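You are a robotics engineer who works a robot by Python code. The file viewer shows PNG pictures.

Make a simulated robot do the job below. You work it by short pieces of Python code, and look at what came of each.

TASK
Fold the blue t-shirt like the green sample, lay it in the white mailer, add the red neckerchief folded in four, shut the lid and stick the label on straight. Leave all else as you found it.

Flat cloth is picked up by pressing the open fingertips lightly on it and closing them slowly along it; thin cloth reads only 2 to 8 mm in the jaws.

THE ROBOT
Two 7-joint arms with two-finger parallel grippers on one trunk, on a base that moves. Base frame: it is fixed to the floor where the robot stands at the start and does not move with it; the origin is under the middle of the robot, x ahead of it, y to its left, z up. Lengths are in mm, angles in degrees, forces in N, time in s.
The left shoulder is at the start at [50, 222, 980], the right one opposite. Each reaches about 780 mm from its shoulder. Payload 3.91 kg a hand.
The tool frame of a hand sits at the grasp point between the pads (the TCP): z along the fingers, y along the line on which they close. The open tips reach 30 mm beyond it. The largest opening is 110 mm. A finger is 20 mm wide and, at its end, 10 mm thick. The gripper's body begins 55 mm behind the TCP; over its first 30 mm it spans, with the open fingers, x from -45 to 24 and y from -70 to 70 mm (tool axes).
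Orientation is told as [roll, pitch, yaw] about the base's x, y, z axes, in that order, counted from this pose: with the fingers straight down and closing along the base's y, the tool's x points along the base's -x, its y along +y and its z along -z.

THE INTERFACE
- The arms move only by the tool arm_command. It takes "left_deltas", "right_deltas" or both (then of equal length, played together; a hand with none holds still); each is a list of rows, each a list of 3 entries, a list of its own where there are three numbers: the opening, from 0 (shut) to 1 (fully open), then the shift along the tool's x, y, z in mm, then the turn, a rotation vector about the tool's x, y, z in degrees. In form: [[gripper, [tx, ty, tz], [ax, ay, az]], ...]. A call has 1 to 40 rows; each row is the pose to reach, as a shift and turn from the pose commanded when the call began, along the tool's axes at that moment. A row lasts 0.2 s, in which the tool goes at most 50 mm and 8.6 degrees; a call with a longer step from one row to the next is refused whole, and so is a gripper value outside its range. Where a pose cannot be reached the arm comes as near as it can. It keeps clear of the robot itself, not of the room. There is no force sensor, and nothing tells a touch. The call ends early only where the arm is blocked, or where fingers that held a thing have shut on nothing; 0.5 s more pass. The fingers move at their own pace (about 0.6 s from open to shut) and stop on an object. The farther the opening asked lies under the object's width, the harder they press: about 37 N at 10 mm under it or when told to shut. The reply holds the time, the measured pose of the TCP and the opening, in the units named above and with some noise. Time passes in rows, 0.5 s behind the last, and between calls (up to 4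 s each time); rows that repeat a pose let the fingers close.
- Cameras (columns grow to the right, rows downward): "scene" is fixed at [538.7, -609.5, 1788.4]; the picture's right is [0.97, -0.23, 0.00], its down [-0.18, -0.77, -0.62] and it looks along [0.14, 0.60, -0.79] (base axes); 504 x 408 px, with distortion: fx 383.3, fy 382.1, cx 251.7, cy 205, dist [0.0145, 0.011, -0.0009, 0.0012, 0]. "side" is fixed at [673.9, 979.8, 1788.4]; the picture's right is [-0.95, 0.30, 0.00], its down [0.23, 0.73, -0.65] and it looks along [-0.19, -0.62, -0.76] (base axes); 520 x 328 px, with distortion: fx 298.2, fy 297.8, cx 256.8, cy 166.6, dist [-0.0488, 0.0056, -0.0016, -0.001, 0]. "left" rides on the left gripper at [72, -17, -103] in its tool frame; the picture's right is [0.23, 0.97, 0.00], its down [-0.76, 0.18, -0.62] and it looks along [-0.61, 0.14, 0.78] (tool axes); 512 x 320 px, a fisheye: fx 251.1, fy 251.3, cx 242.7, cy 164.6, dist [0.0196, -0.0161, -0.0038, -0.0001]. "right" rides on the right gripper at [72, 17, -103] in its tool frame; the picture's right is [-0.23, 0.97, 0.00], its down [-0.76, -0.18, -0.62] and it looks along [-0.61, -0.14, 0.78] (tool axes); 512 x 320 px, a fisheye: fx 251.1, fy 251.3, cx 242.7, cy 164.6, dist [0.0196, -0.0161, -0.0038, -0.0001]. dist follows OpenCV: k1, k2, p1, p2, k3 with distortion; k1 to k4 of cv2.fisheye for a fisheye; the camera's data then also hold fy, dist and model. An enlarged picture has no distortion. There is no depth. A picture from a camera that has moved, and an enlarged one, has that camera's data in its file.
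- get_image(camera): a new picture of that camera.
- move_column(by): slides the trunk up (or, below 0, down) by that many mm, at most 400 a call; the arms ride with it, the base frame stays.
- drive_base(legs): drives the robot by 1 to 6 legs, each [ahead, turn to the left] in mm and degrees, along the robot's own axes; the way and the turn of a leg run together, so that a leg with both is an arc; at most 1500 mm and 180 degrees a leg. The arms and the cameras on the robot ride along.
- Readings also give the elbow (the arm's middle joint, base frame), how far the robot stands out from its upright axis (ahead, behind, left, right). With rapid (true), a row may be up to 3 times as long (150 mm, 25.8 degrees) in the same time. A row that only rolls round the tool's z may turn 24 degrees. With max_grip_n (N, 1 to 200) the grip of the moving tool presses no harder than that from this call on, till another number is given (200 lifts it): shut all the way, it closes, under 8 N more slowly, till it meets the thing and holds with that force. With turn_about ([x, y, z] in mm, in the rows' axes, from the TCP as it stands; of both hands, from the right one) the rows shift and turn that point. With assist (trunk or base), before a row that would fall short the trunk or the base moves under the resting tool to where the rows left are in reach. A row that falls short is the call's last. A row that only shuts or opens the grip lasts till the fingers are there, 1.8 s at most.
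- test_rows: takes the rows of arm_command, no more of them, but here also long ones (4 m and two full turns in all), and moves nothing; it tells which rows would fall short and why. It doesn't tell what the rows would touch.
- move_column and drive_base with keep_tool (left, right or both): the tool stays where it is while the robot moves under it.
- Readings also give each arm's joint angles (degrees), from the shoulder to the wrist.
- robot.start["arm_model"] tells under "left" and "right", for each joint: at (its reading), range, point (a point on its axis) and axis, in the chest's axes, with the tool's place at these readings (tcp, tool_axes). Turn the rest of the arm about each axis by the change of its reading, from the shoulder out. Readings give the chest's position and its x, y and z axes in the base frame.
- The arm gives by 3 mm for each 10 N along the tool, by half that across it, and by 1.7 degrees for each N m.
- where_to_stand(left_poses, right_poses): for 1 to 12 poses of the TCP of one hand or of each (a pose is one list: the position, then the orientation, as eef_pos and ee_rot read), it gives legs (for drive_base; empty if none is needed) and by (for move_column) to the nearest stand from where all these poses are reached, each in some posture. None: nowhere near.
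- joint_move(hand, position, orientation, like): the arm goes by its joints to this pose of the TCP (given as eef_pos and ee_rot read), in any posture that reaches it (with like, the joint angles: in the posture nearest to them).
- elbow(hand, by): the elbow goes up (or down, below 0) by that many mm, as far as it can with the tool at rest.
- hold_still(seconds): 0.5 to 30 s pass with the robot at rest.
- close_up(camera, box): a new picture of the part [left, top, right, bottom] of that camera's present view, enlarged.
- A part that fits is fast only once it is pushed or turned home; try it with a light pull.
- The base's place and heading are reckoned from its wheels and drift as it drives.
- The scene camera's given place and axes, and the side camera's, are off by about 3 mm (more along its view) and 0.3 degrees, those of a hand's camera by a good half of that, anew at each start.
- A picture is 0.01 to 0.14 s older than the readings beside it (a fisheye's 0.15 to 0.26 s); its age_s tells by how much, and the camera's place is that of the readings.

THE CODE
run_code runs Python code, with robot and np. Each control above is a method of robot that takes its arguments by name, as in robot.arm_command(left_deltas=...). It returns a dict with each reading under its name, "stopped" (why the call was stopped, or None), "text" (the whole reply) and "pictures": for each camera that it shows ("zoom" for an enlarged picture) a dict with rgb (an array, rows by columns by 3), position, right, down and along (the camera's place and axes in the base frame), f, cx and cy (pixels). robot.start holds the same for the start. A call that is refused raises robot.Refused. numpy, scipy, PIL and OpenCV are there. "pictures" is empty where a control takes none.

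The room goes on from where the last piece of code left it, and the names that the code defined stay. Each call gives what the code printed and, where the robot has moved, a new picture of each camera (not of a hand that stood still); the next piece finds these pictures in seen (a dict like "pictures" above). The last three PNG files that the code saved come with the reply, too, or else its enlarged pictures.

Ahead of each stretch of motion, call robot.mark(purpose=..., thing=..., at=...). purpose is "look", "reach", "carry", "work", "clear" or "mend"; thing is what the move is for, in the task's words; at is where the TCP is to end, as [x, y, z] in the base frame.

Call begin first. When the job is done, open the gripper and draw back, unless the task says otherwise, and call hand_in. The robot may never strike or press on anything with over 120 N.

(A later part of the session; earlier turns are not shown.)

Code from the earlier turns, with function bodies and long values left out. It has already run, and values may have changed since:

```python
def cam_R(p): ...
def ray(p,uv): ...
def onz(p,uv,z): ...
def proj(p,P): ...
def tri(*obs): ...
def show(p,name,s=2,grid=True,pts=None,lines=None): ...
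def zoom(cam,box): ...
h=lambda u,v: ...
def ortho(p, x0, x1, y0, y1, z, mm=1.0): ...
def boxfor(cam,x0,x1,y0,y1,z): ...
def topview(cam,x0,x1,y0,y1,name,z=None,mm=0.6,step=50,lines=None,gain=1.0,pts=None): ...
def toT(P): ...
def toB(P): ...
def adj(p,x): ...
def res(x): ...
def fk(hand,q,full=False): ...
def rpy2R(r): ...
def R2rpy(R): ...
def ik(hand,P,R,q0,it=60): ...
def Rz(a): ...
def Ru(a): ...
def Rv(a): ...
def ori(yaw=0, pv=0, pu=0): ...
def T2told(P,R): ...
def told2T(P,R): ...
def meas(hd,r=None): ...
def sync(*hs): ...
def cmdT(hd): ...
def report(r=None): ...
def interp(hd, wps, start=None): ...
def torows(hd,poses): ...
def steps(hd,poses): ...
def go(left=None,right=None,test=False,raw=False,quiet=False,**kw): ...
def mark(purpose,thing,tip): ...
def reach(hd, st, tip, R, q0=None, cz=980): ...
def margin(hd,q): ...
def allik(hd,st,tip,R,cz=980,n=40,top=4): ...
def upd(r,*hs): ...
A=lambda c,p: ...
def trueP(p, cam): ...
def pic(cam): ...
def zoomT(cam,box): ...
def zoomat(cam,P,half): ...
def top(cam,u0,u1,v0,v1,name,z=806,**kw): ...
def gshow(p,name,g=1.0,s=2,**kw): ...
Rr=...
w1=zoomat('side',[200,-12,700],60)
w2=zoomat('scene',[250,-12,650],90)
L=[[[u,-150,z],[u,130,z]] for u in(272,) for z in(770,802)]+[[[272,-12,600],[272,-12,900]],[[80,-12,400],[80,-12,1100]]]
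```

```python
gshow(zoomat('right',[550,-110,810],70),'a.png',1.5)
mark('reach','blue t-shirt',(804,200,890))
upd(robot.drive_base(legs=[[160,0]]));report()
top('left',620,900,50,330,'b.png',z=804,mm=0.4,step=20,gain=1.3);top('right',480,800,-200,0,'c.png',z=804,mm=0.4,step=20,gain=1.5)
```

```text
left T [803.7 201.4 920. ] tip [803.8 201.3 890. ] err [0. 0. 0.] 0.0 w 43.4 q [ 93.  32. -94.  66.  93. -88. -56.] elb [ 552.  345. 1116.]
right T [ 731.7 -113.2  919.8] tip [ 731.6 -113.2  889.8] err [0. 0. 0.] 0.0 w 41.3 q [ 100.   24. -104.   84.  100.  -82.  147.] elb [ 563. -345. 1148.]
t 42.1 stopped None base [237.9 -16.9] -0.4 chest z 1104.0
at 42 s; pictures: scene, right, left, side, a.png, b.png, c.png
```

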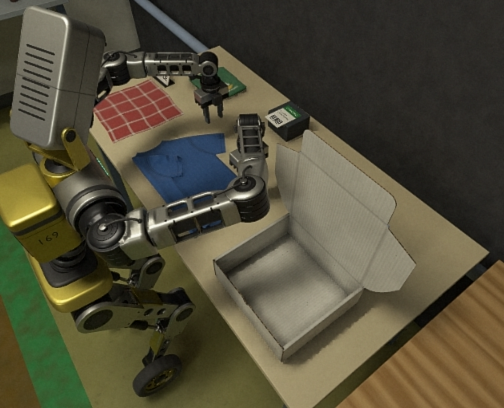

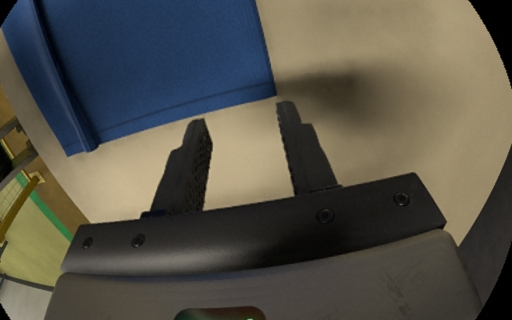

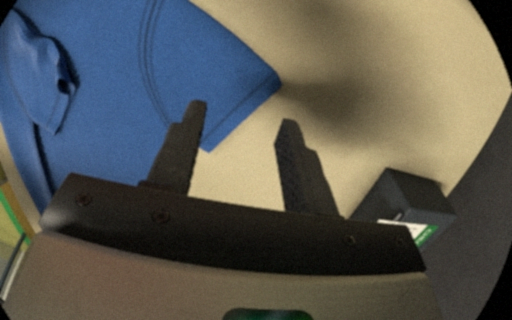

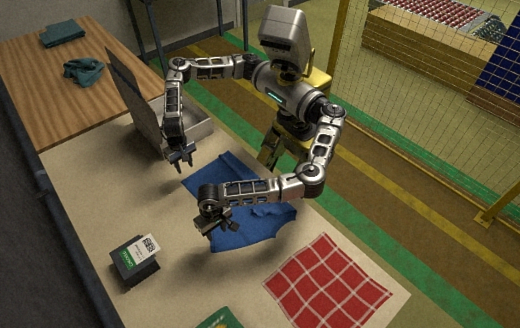

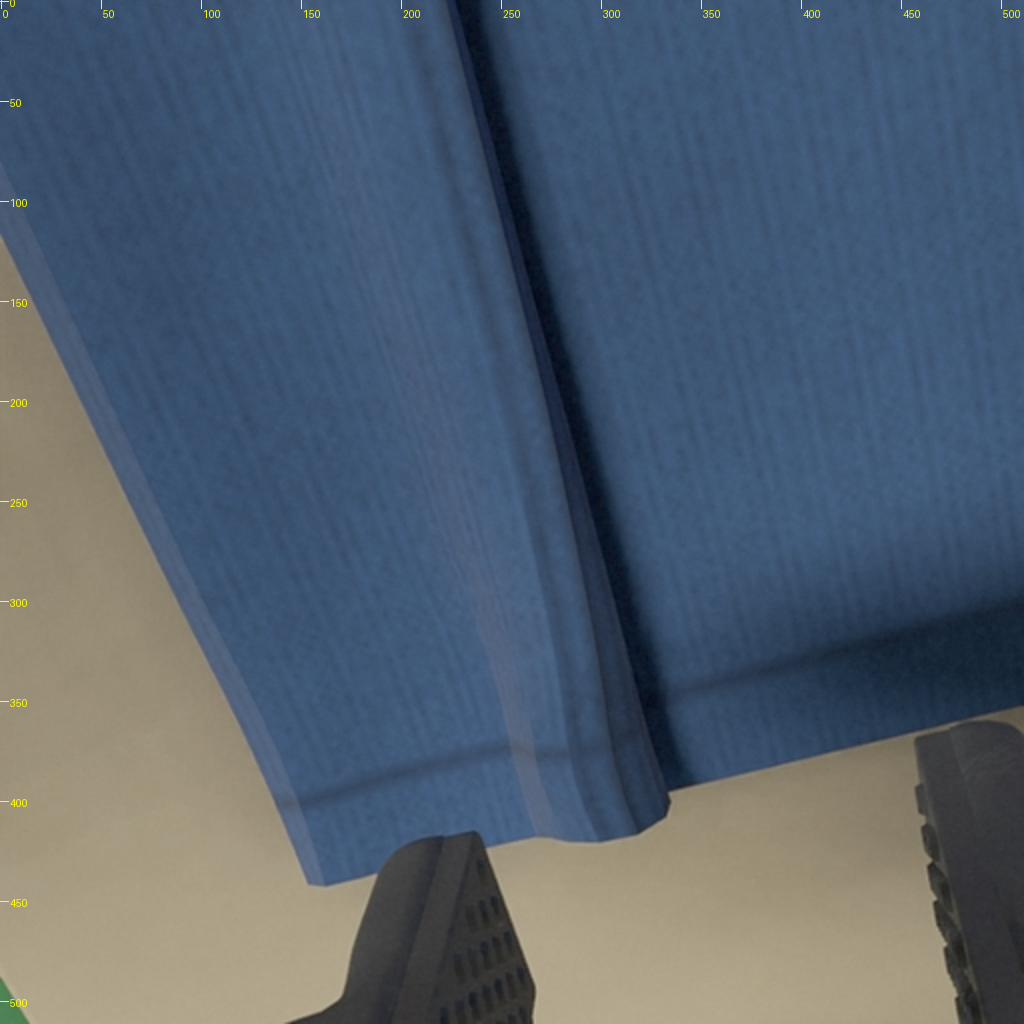

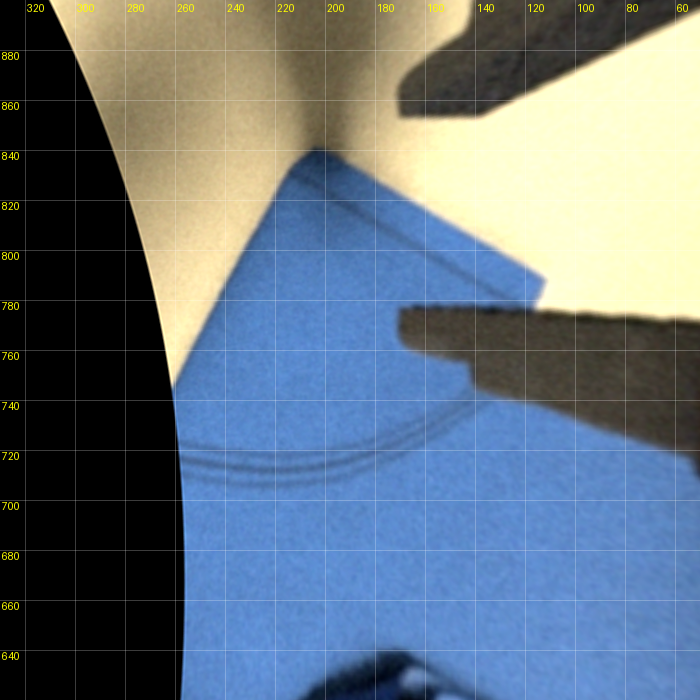

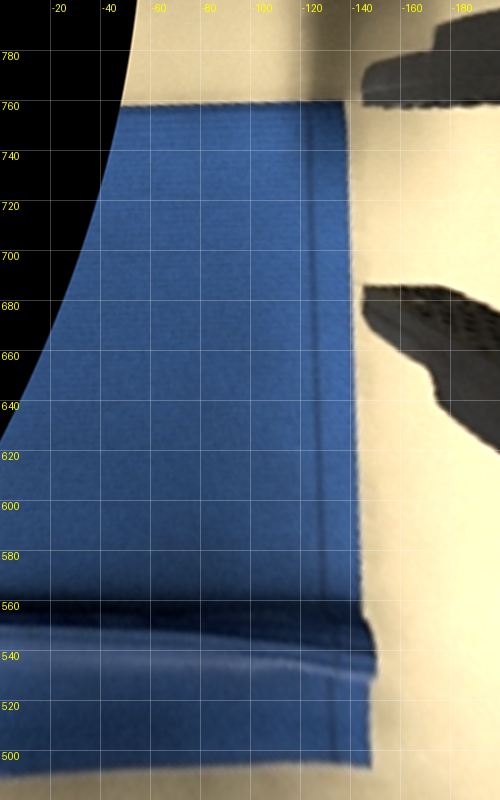

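```python
mark('reach','blue t-shirt',(811,203,801))
r=go(left=[(4,(811,203,815),ori(-90),44),(2,(811,203,801),None,44)],right=[(4,(736.5,-117,815),ori(-90),40),(2,(736.5,-117,801),None,40)])
def pinch(hd,o0,side,n=6,oend=13):
    # close with the finger on 'side' (+1/-1 along tool y, 0: centred) staying put
    P,R=cmdT(hd);out=[]
    for i in range(1,n+1):
        o=o0+(oend-o0)*i/n; out.append((P+R[:,1]*side*(o0-o)/2+R[:,2]*0.0,R,o))
    Pe=P+R[:,1]*side*(o0-4)/2
    return out+[(Pe,R,0)]
mark('work','blue t-shirt',(791,203,801))
r=go(left=pinch('left',44,-1),right=pinch('right',40,-1),raw=True)
gshow(zoomat('left',[791,203,810],70),'a.png',1.6);gshow(zoomat('right',[718,-117,810],70),'b.png',1.6)
top('side',400,900,-200,350,'c.png',z=808,mm=0.6,gain=1.4)
```

```text
left T [811.1 202.7 832.8] tip [811.3 202.6 802.8] err [ 0.1 -0.3  1.8] 0.4 w 43.4 q [ 84.  29. -95.  60.  89. -80. -59.] elb [ 558.  333. 1072.]
right T [ 737.2 -116.5  832.8] tip [ 737.3 -116.6  802.8] err [0.7 0.5 1.8] 0.1 w 40.3 q [  91.   22. -108.   80.   94.  -73.  147.] elb [ 570. -337. 1104.]
t 44.1 stopped None base [236.4 -14.6] 0.0 chest z 1103.7
left T [791.9 203.1 832.8] tip [792.  203.1 802.8] err [0.9 0.1 1.8] 0.1 w 4.6 q [ 85.  33. -97.  68.  90. -79. -55.] elb [ 548.  349. 1076.]
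right T [ 719.9 -116.3  832.7] tip [ 719.9 -116.4  802.7] err [1.4 0.7 1.7] 0.2 w 5.0 q [  92.   24. -108.   86.   93.  -73.  151.] elb [ 566. -346. 1105.]
t 46.0 stopped None base [236.4 -14.6] 0.0 chest z 1102.9
at 46 s; pictures: scene, right, left, side, a.png, b.png, c.png
```

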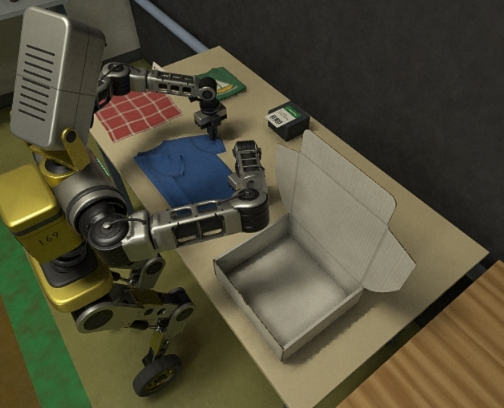

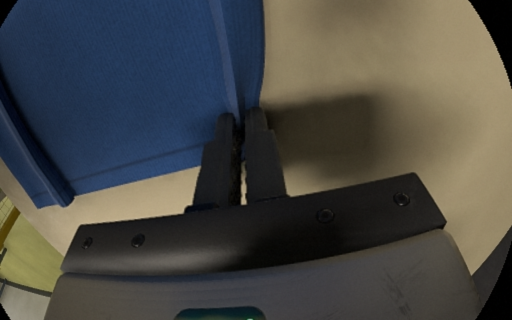

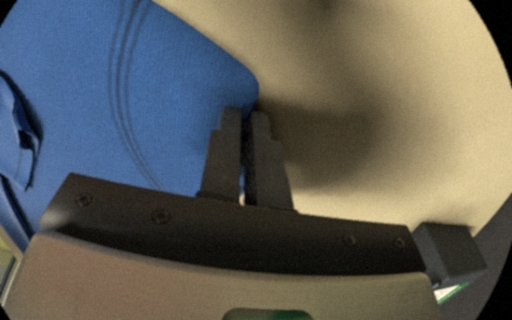

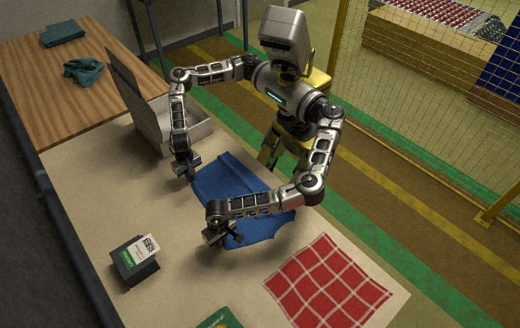

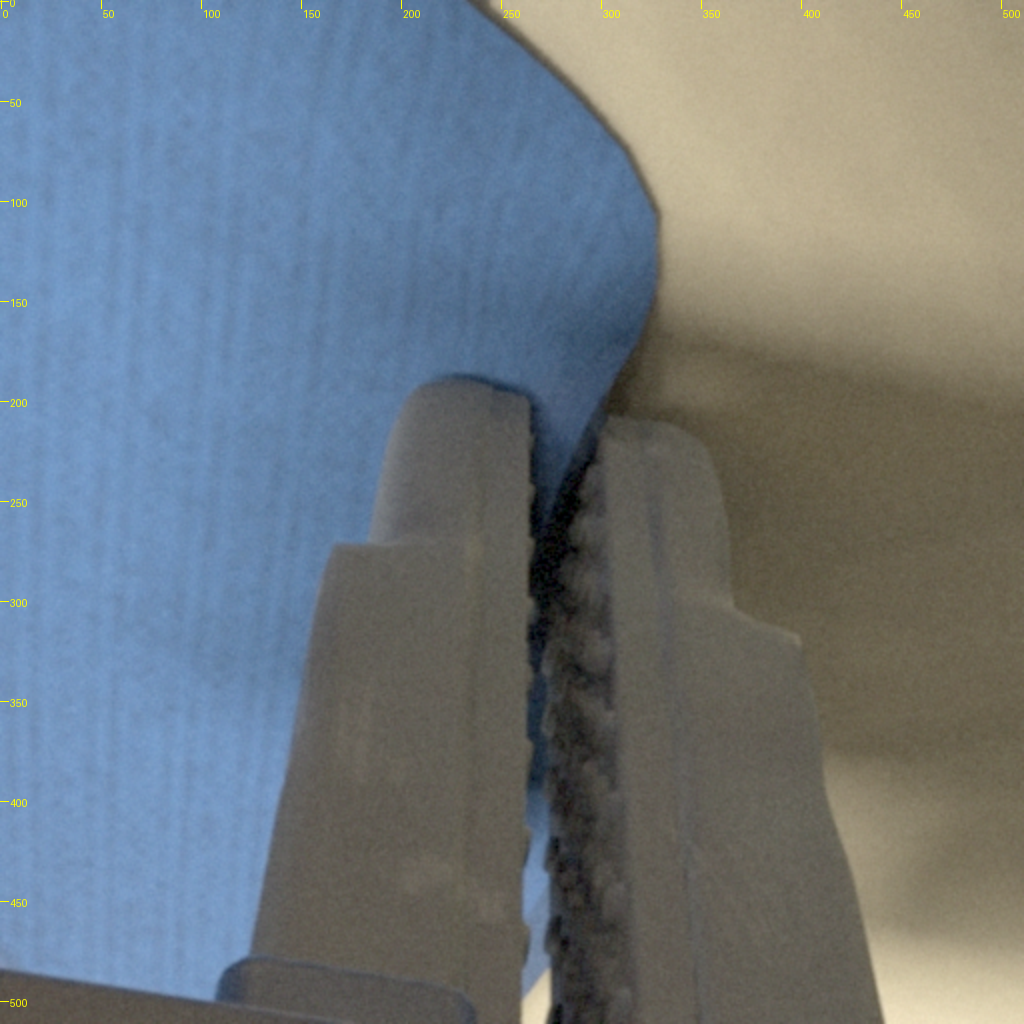

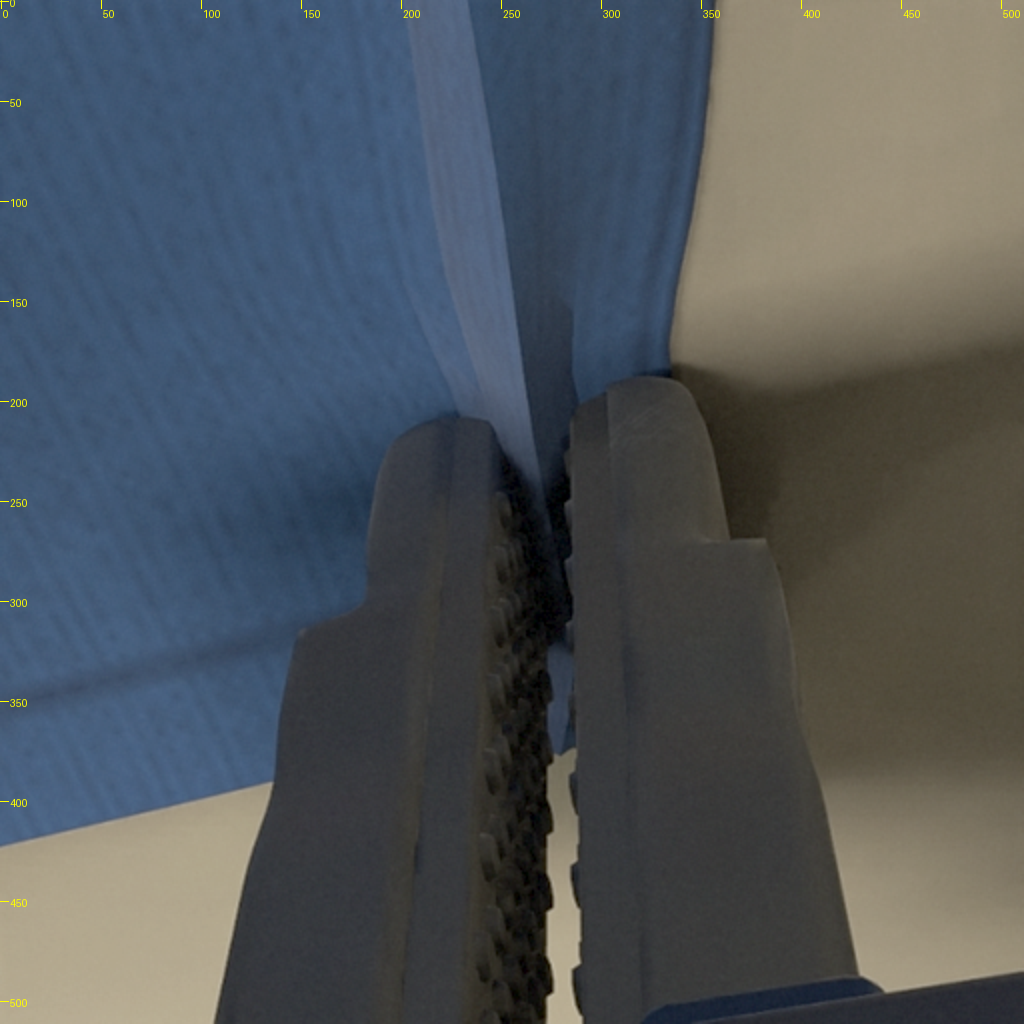

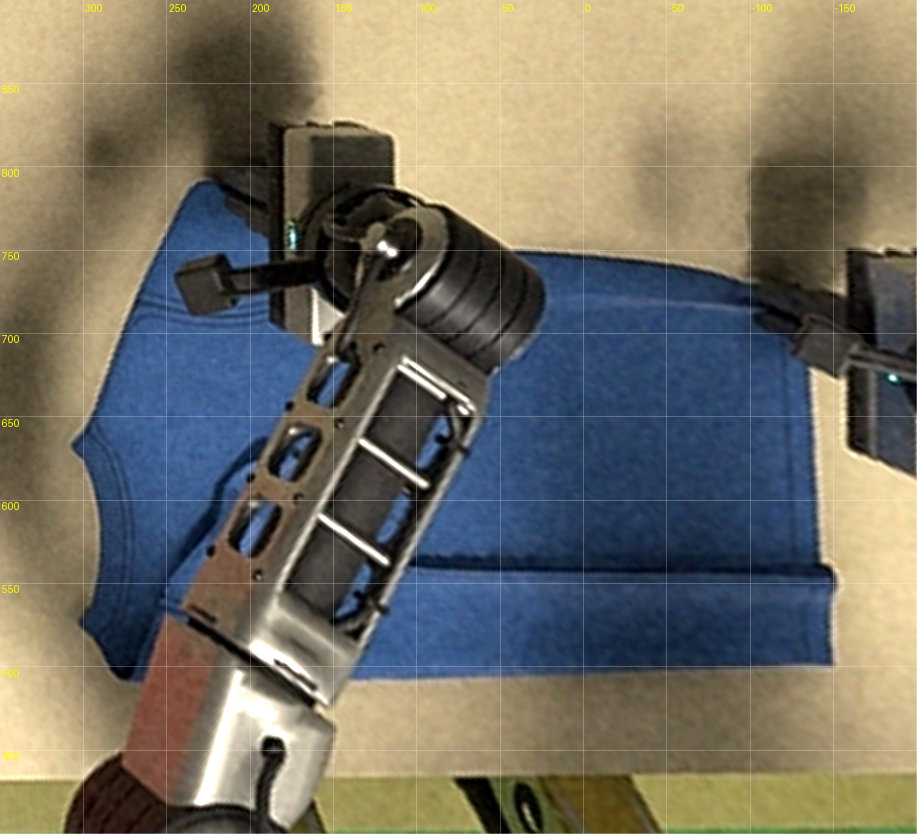

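```python
mark('work','blue t-shirt',(566,200,830))
L=[(2,(782,203,835),ori(-90,0),0),(3,(735,202,892),ori(-90,0),0),(3,(675,201,908),ori(-90,2),0),(3,(612,200,886),ori(-90,5),0),(4,(566,199,831),ori(-90,8),0)]
Rr=[(2,(716,-117,812),ori(-90,0),0),(3,(704,-117,830),ori(-90,0),0),(3,(688,-118,838),ori(-90,3),0),(3,(669,-118,833),ori(-90,7),0),(4,(654,-119,820),ori(-90,12),0)]
go(left=L,right=Rr,test=True)
r=go(left=L,right=Rr)
top('side',400,900,-200,350,'a.png',z=808,mm=0.6,gain=1.4);top('scene',400,900,-200,350,'b.png',z=808,mm=0.6,gain=1.4)
```

```text
{'left': (np.float64(27.6), np.float64(1.0)), 'right': (np.float64(7.9), np.float64(1.3))} 15
every row is in reach
left T [562.1 199.1 860.8] tip [566.1 199.  831.1] err [0.3 0.1 0.1] 0.4 w 4.5 q [  88.   65. -101.  137.   72.  -79.  -16.] elb [ 433.  466. 1094.]
right T [ 648.6 -118.7  849.7] tip [ 654.9 -118.7  820.4] err [0.9 0.3 0.4] 0.2 w 4.8 q [ 85.  35. -98. 115.  70. -80. 172.] elb [ 541. -396. 1079.]
t 49.5 stopped None base [236.4 -14.6] 0.0 chest z 1103.5
at 49 s; pictures: scene, right, left, side, a.png, b.png
```

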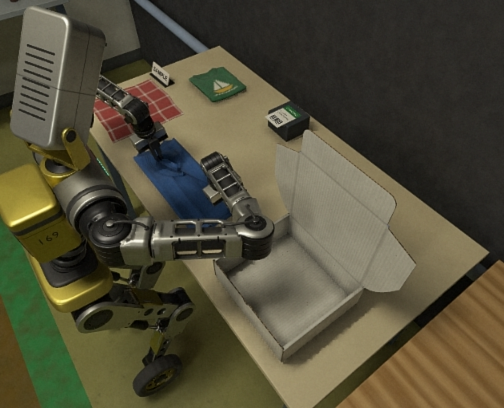

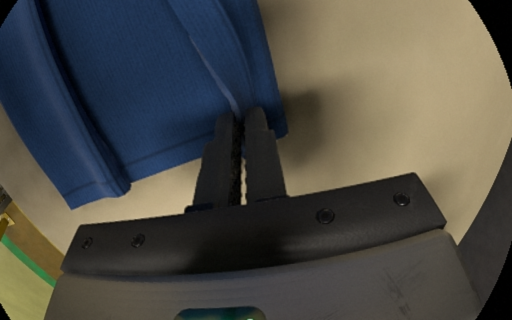

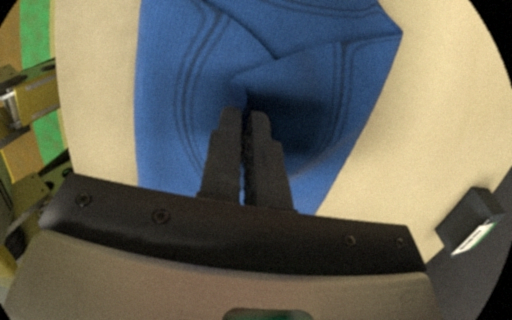

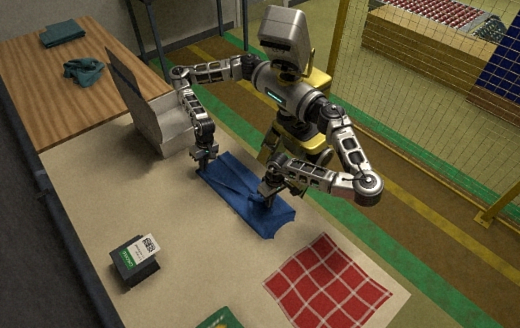

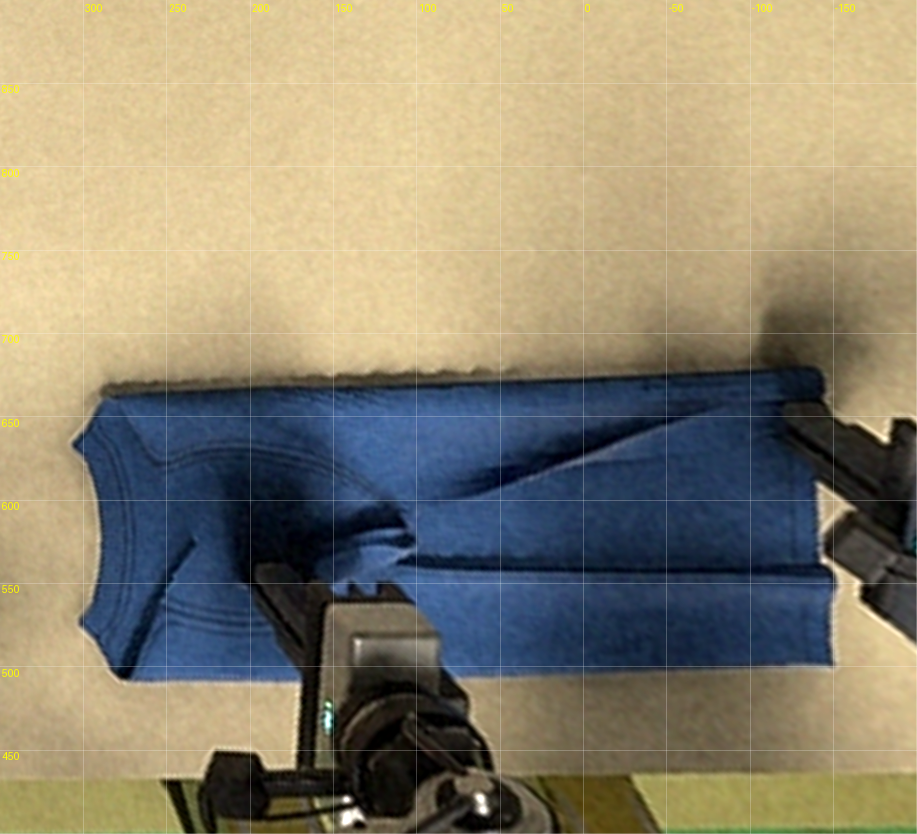

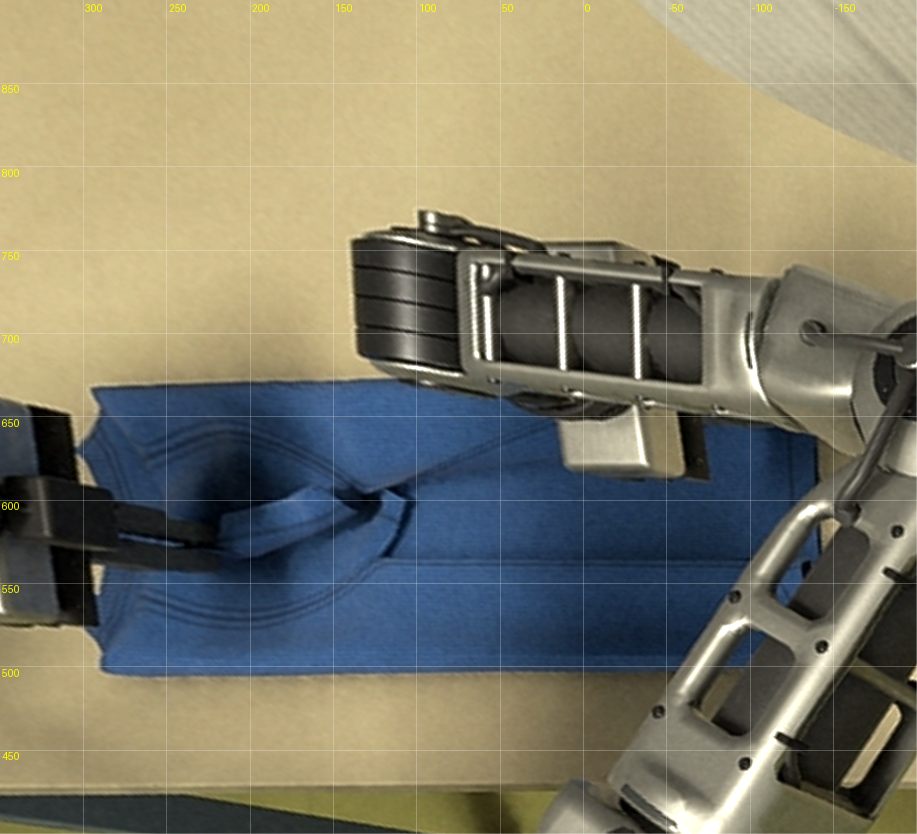

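```python
mark('clear','blue t-shirt',(520,199,835))
L=[(2,(560,199,831),ori(-90,3),40),(4,(522,199,830),ori(-90,-10),44),(3,(505,205,880),ori(-90,-16),44)]
Rr=[(2,(648,-119,819),ori(-90,6),38),(4,(602,-119,816),ori(-90,-6),40),(3,(590,-112,870),ori(-90,-8),40)]
go(left=L,right=Rr,test=True)
r=go(left=L,right=Rr)
top('side',430,730,-200,350,'a.png',z=808,mm=0.5,gain=1.4);top('scene',430,730,-200,350,'b.png',z=808,mm=0.5,gain=1.4)
gshow(zoomat('left',[570,180,815],90),'c.png',1.5)
```

```text
{'left': (np.float64(23.8), np.float64(3.3)), 'right': (np.float64(25.8), np.float64(3.0))} 9
every row is in reach
left T [512.8 205.  909.5] tip [504.7 205.1 880.6] err [-0.4 -0.   0.7] 0.4 w 43.5 q [ 92.  64. -95. 132. 103. -93. -22.] elb [ 438.  464. 1107.]
right T [ 594.5 -112.   899.6] tip [ 590.5 -112.   869.9] err [ 0.4 -0.  -0.1] 0.3 w 41.0 q [ 89.  34. -92. 113.  96. -90. 169.] elb [ 545. -391. 1098.]
t 51.8 stopped None base [236.4 -14.6] 0.0 chest z 1103.3
at 52 s; pictures: scene, right, left, side, a.png, b.png, c.png
```

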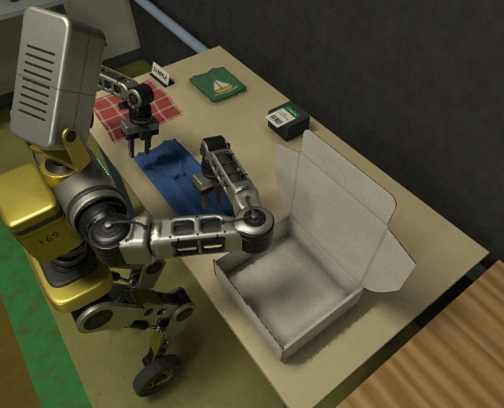

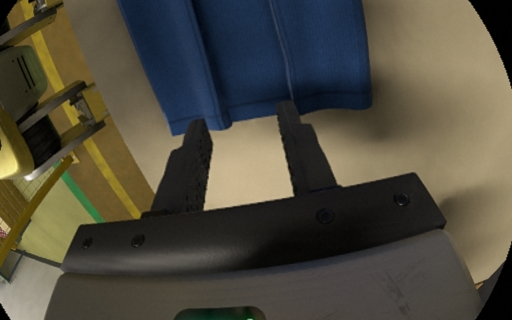

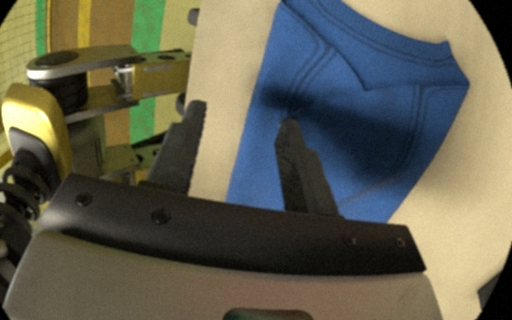

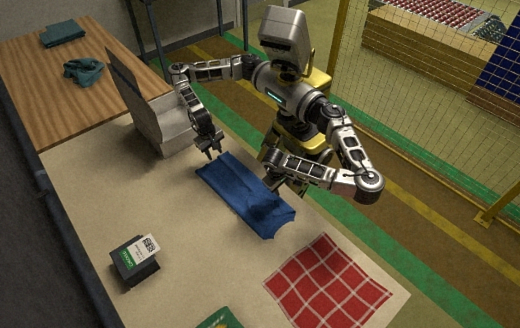

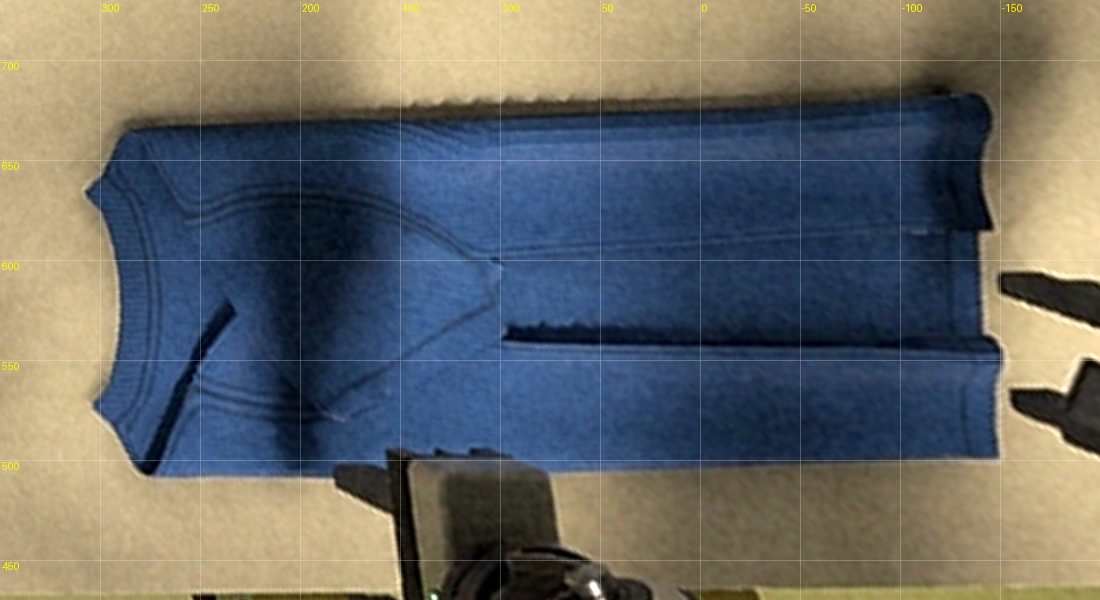

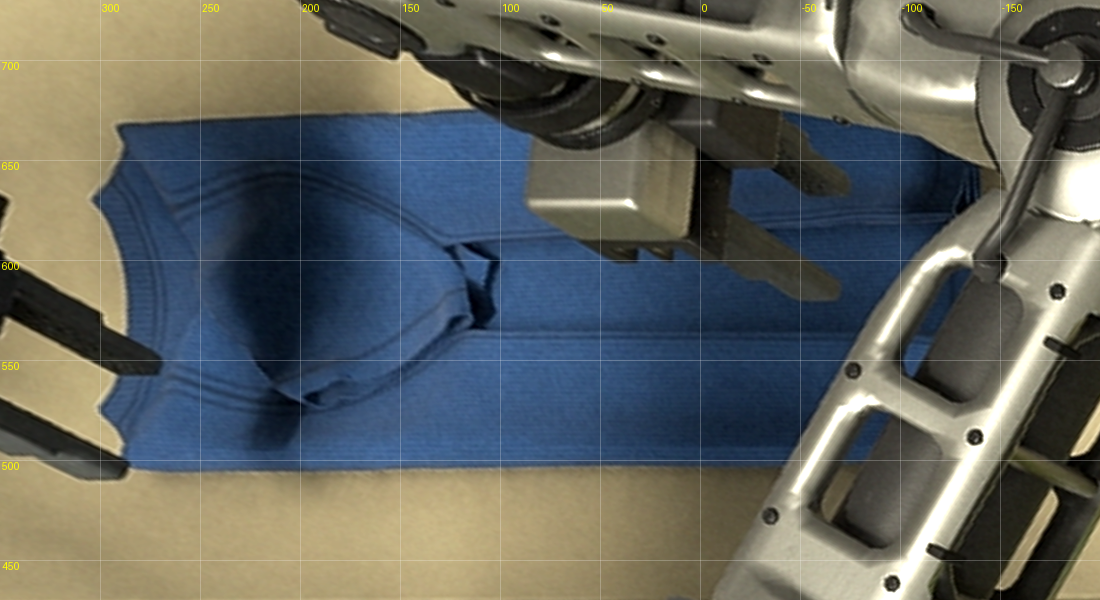

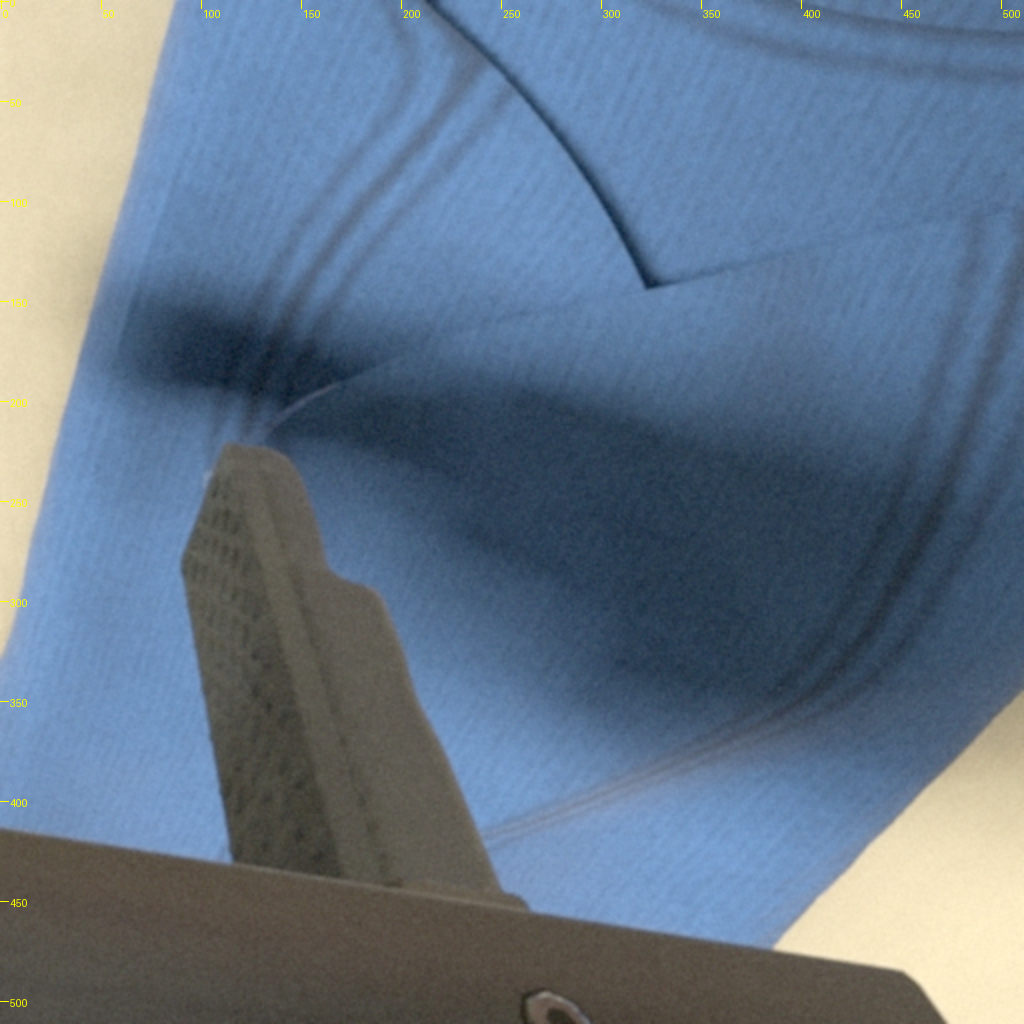

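```python
def chk(hd,st,seq,q,cz=1103):
    for t,R in seq:
        q,e,el=reach(hd,st,t,R,q,cz);print(hd,t,q.round(),round(e,1),el.round())
    return q
for hdg in(20,28):
    st=(237,-15,hdg);print(hdg)
    chk('left',st,[((523,-120,802),ori(0,12)),((518,80,980),ori(0,12)),((513,247,832),ori(0,12,-10)),((513,300,832),ori(0,12,5))],[92,40,-95,110,90,-85,60])
    q=chk('right',st,[((658,-118,802),ori(0,-12)),((653,80,980),ori(0,-12)),((648,247,832),ori(0,-12,0)),((648,300,832),ori(0,-12,10))],[90,34,-95,113,90,-85,80])
    chk('right',st,[((585,100,802),ori(0)),((585,60,1120),ori(0)),((610,-520,1120),ori(0)),((610,-500,1000),ori(0)),((610,-370,830),ori(0,0,-15))],q)
w2=zoomat('scene',[237,-15,600],85);w1=zoomat('side',[237,-15,700],62)
bx=lambda x0,x1,y,z:[[237+x0,-15-y,z],[237+x1,-15-y,z],[237+x1,-15+y,z],[237+x0,-15+y,z],[237+x0,-15-y,z]]
show(w1,'a.png',lines=[bx(-180,70,170,830)]);show(w2,'b.png',lines=[bx(-180,70,170,830),bx(-100,330,200,400)])
```

```text
20
left (523, -120, 802) [  61.  -21.  -91.   92.   51. -101.   91.] 15.8 [473. 174. 972.]
left (518, 80, 980) [  84.   10.  -65.  124.   86. -113.   89.] 0.1 [ 473.  345. 1082.]
left (513, 247, 832) [ 43.  53. -51. 132.  67. -91.  47.] 0.0 [261. 473. 971.]
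left (513, 300, 832) [ 48.  54. -56. 132.  59. -99.  45.] 0.1 [266. 479. 986.]
right (658, -118, 802) [ 83.  59. -98. 111.  93. -82.  71.] 0.2 [ 601. -381. 1080.]
right (653, 80, 980) [101.  23. -88.  87. 112. -98.  86.] 0.0 [ 653. -203. 1158.]
right (648, 247, 832) [ 85. -14. -94.  39. 101. -88.  73.] 0.1 [ 593.  -22. 1076.]
right (648, 300, 832) [ 83. -21. -91.  27. 100. -81.  65.] 0.2 [ 570.    3. 1070.]
right (585, 100, 802) [  88.   17. -104.  105.   85.  -77.  109.] 0.0 [ 656. -171. 1090.]
right (585, 60, 1120) [ 122.   22.  -83.   96.  123. -105.  100.] 0.0 [ 615. -215. 1257.]
right (610, -520, 1120) [ 129.   90.  -58.   80.   64. -113.   -7.] 215.6 [ 469. -484. 1122.]
right (610, -500, 1000) [  92.  116.  -69.  101.   94. -113.    5.] 0.2 [ 345. -505. 1106.]
right (610, -370, 830) [  96.  107. -109.  131.   70.  -92.   46.] 0.0 [ 397. -502. 1090.]
28
left (523, -120, 802) [  53.  -21.  -90.   89.   44. -104.   81.] 70.6 [426. 195. 939.]
left (518, 80, 980) [  83.    3.  -66.  119.   82. -113.   82.] 0.2 [ 441.  341. 1076.]
left (513, 247, 832) [ 47.  41. -54. 125.  65. -95.  42.] 0.0 [250. 450. 951.]
left (513, 300, 832) [  53.   43.  -60.  125.   57. -101.   41.] 0.1 [254. 461. 971.]
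right (658, -118, 802) [ 83.  72. -99. 118.  92. -80.  72.] 0.1 [ 611. -383. 1086.]
right (653, 80, 980) [101.  35. -88.  96. 112. -97.  92.] 0.1 [ 679. -205. 1154.]
right (648, 247, 832) [ 85.   1. -94.  56. 100. -86.  82.] 0.2 [ 641.  -35. 1077.]
right (648, 300, 832) [ 83.  -3. -90.  49.  99. -78.  78.] 0.1 [ 628.  -18. 1068.]
right (585, 100, 802) [  87.   27. -103.  112.   82.  -78.  114.] 0.0 [ 682. -164. 1086.]
right (585, 60, 1120) [ 123.   32.  -83.  103.  124. -106.  106.] 0.0 [ 644. -208. 1250.]
right (610, -520, 1120) [  57.  133.  -43.   83.  111. -113.   -9.] 0.2 [ 354. -460. 1221.]
right (610, -500, 1000) [  79.  133.  -66.  101.  101. -104.   -1.] 0.0 [ 331. -478. 1147.]
right (610, -370, 830) [  84.  121. -101.  134.   70.  -86.   44.] 0.0 [ 390. -486. 1114.]
at 52 s; pictures: a.png, b.png
```

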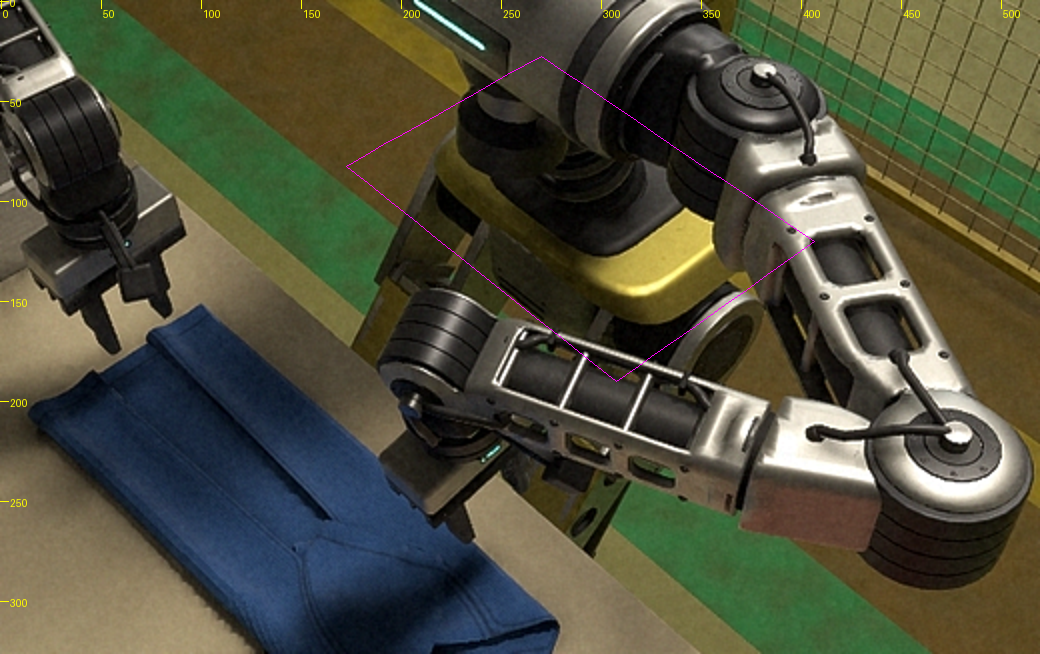

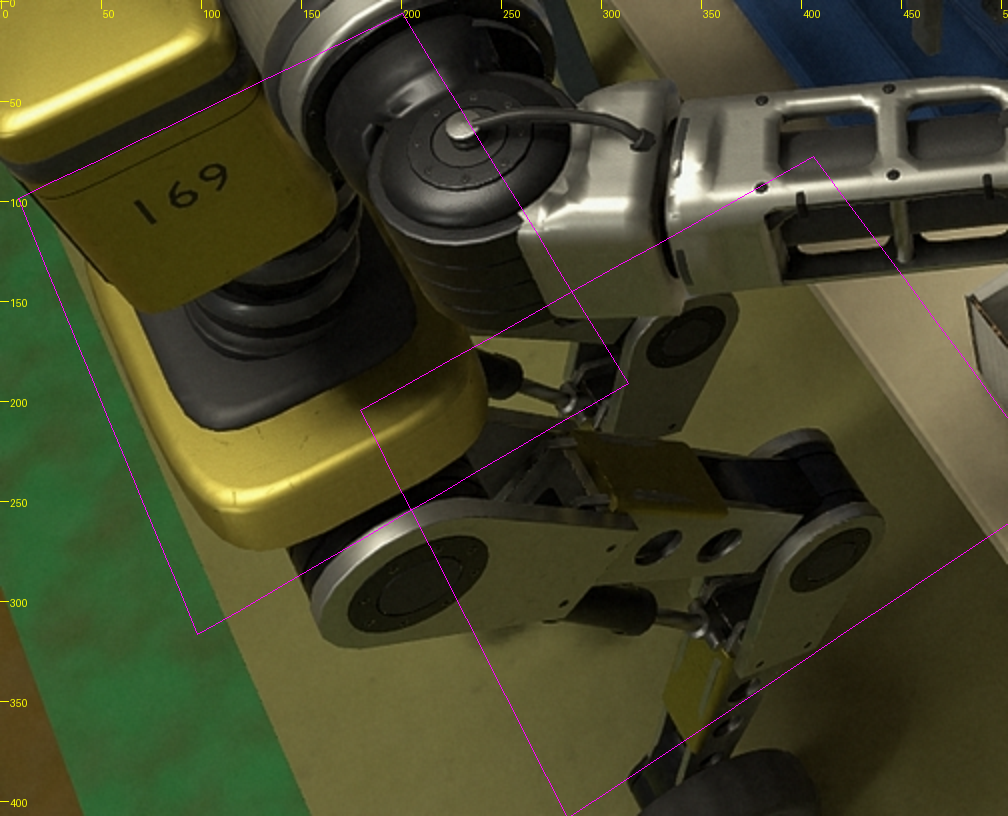

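```python
top('right',460,720,-190,-40,'a.png',z=808,mm=0.3,step=20,gain=1.7);top('left',460,720,180,340,'b.png',z=808,mm=0.3,step=20,gain=1.3)
L=[(7,(515,30,900),ori(-45,0),44),(7,(521,-118,850),ori(0,12),44),(3,(521,-120,803),None,44)]
Rr=[(7,(650,-115,890),ori(-45,-10),44),(7,(660,-116,850),ori(0,-12),44),(3,(660,-116,803),None,44)]
go(left=L,right=Rr,test=True)
```

```text
{'left': (np.float64(28.2), np.float64(6.8)), 'right': (np.float64(18.5), np.float64(6.4))} 17
every row is in reach
at 52 s; pictures: scene, side, a.png, b.png
```

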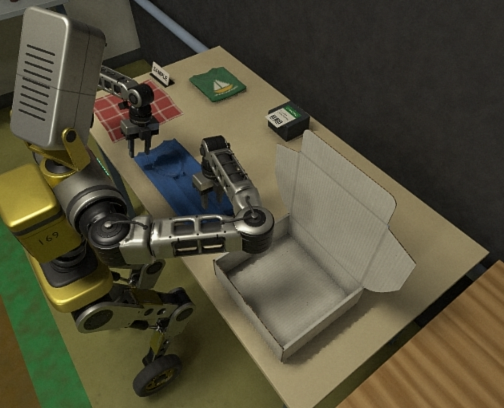

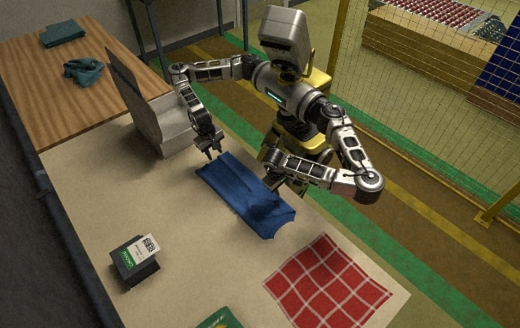

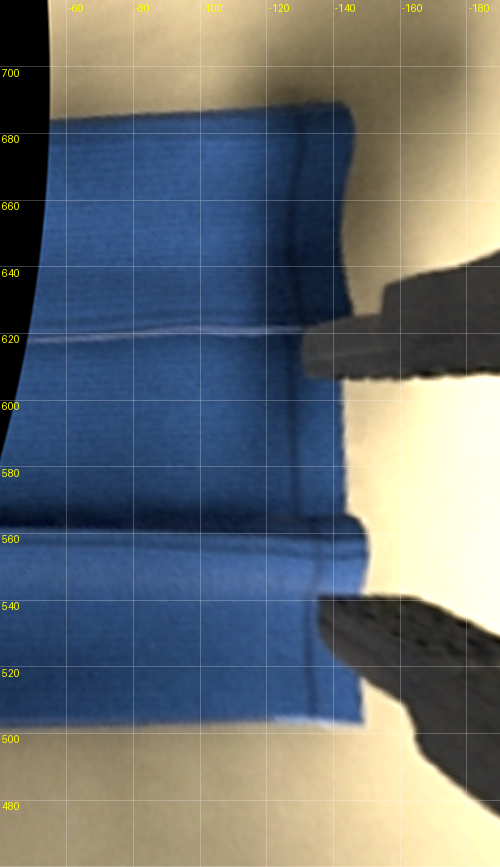

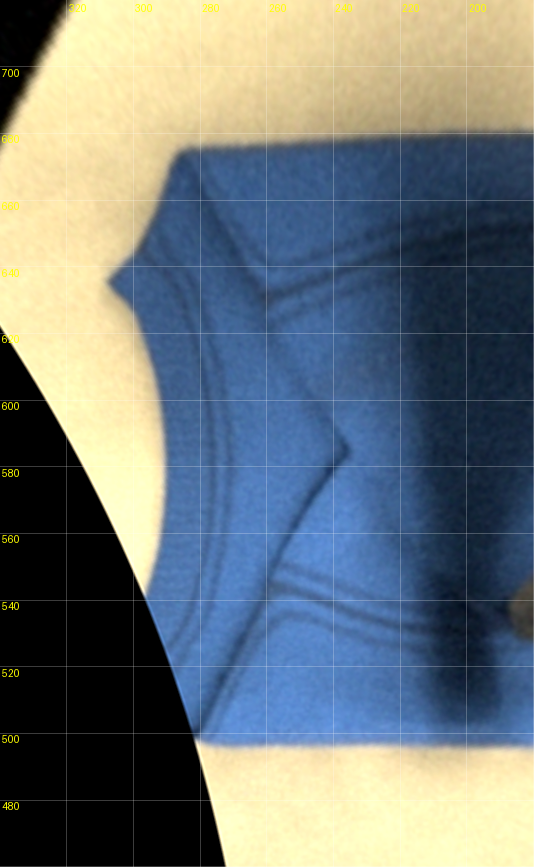

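```python
mark('reach','blue t-shirt',(527,-120,803))
L=[(6,(515,30,895),ori(-48,0),44),(7,(527,-118,845),ori(0,12),44),(3,(527,-120,803),None,44)]
Rr=[(6,(652,-113,880),ori(-48,-10),44),(7,(662,-115,845),ori(0,-12),44),(3,(662,-115,803),None,44)]
r=go(left=L,right=Rr)
gshow(zoomat('left',[527,-120,806],80),'a.png',1.6);gshow(zoomat('right',[662,-115,806],80),'b.png',1.6)
```

```text
left T [ 521.  -120.1  835.3] tip [ 527.5 -120.2  806. ] err [ 0.3 -0.1  3. ] 0.4 w 43.4 q [  91.   -9. -107.  106.   75.  -79.  118.] elb [ 580.  138. 1104.]
right T [ 668.7 -114.8  835.7] tip [ 662.6 -114.8  806.3] err [0.5 0.2 3.4] 0.3 w 43.7 q [ 80.  27. -92.  89.  92. -90.  62.] elb [ 557. -358. 1055.]
t 55.5 stopped None base [236.4 -14.6] 0.0 chest z 1103.1
at 55 s; pictures: scene, right, left, side, a.png, b.png
```

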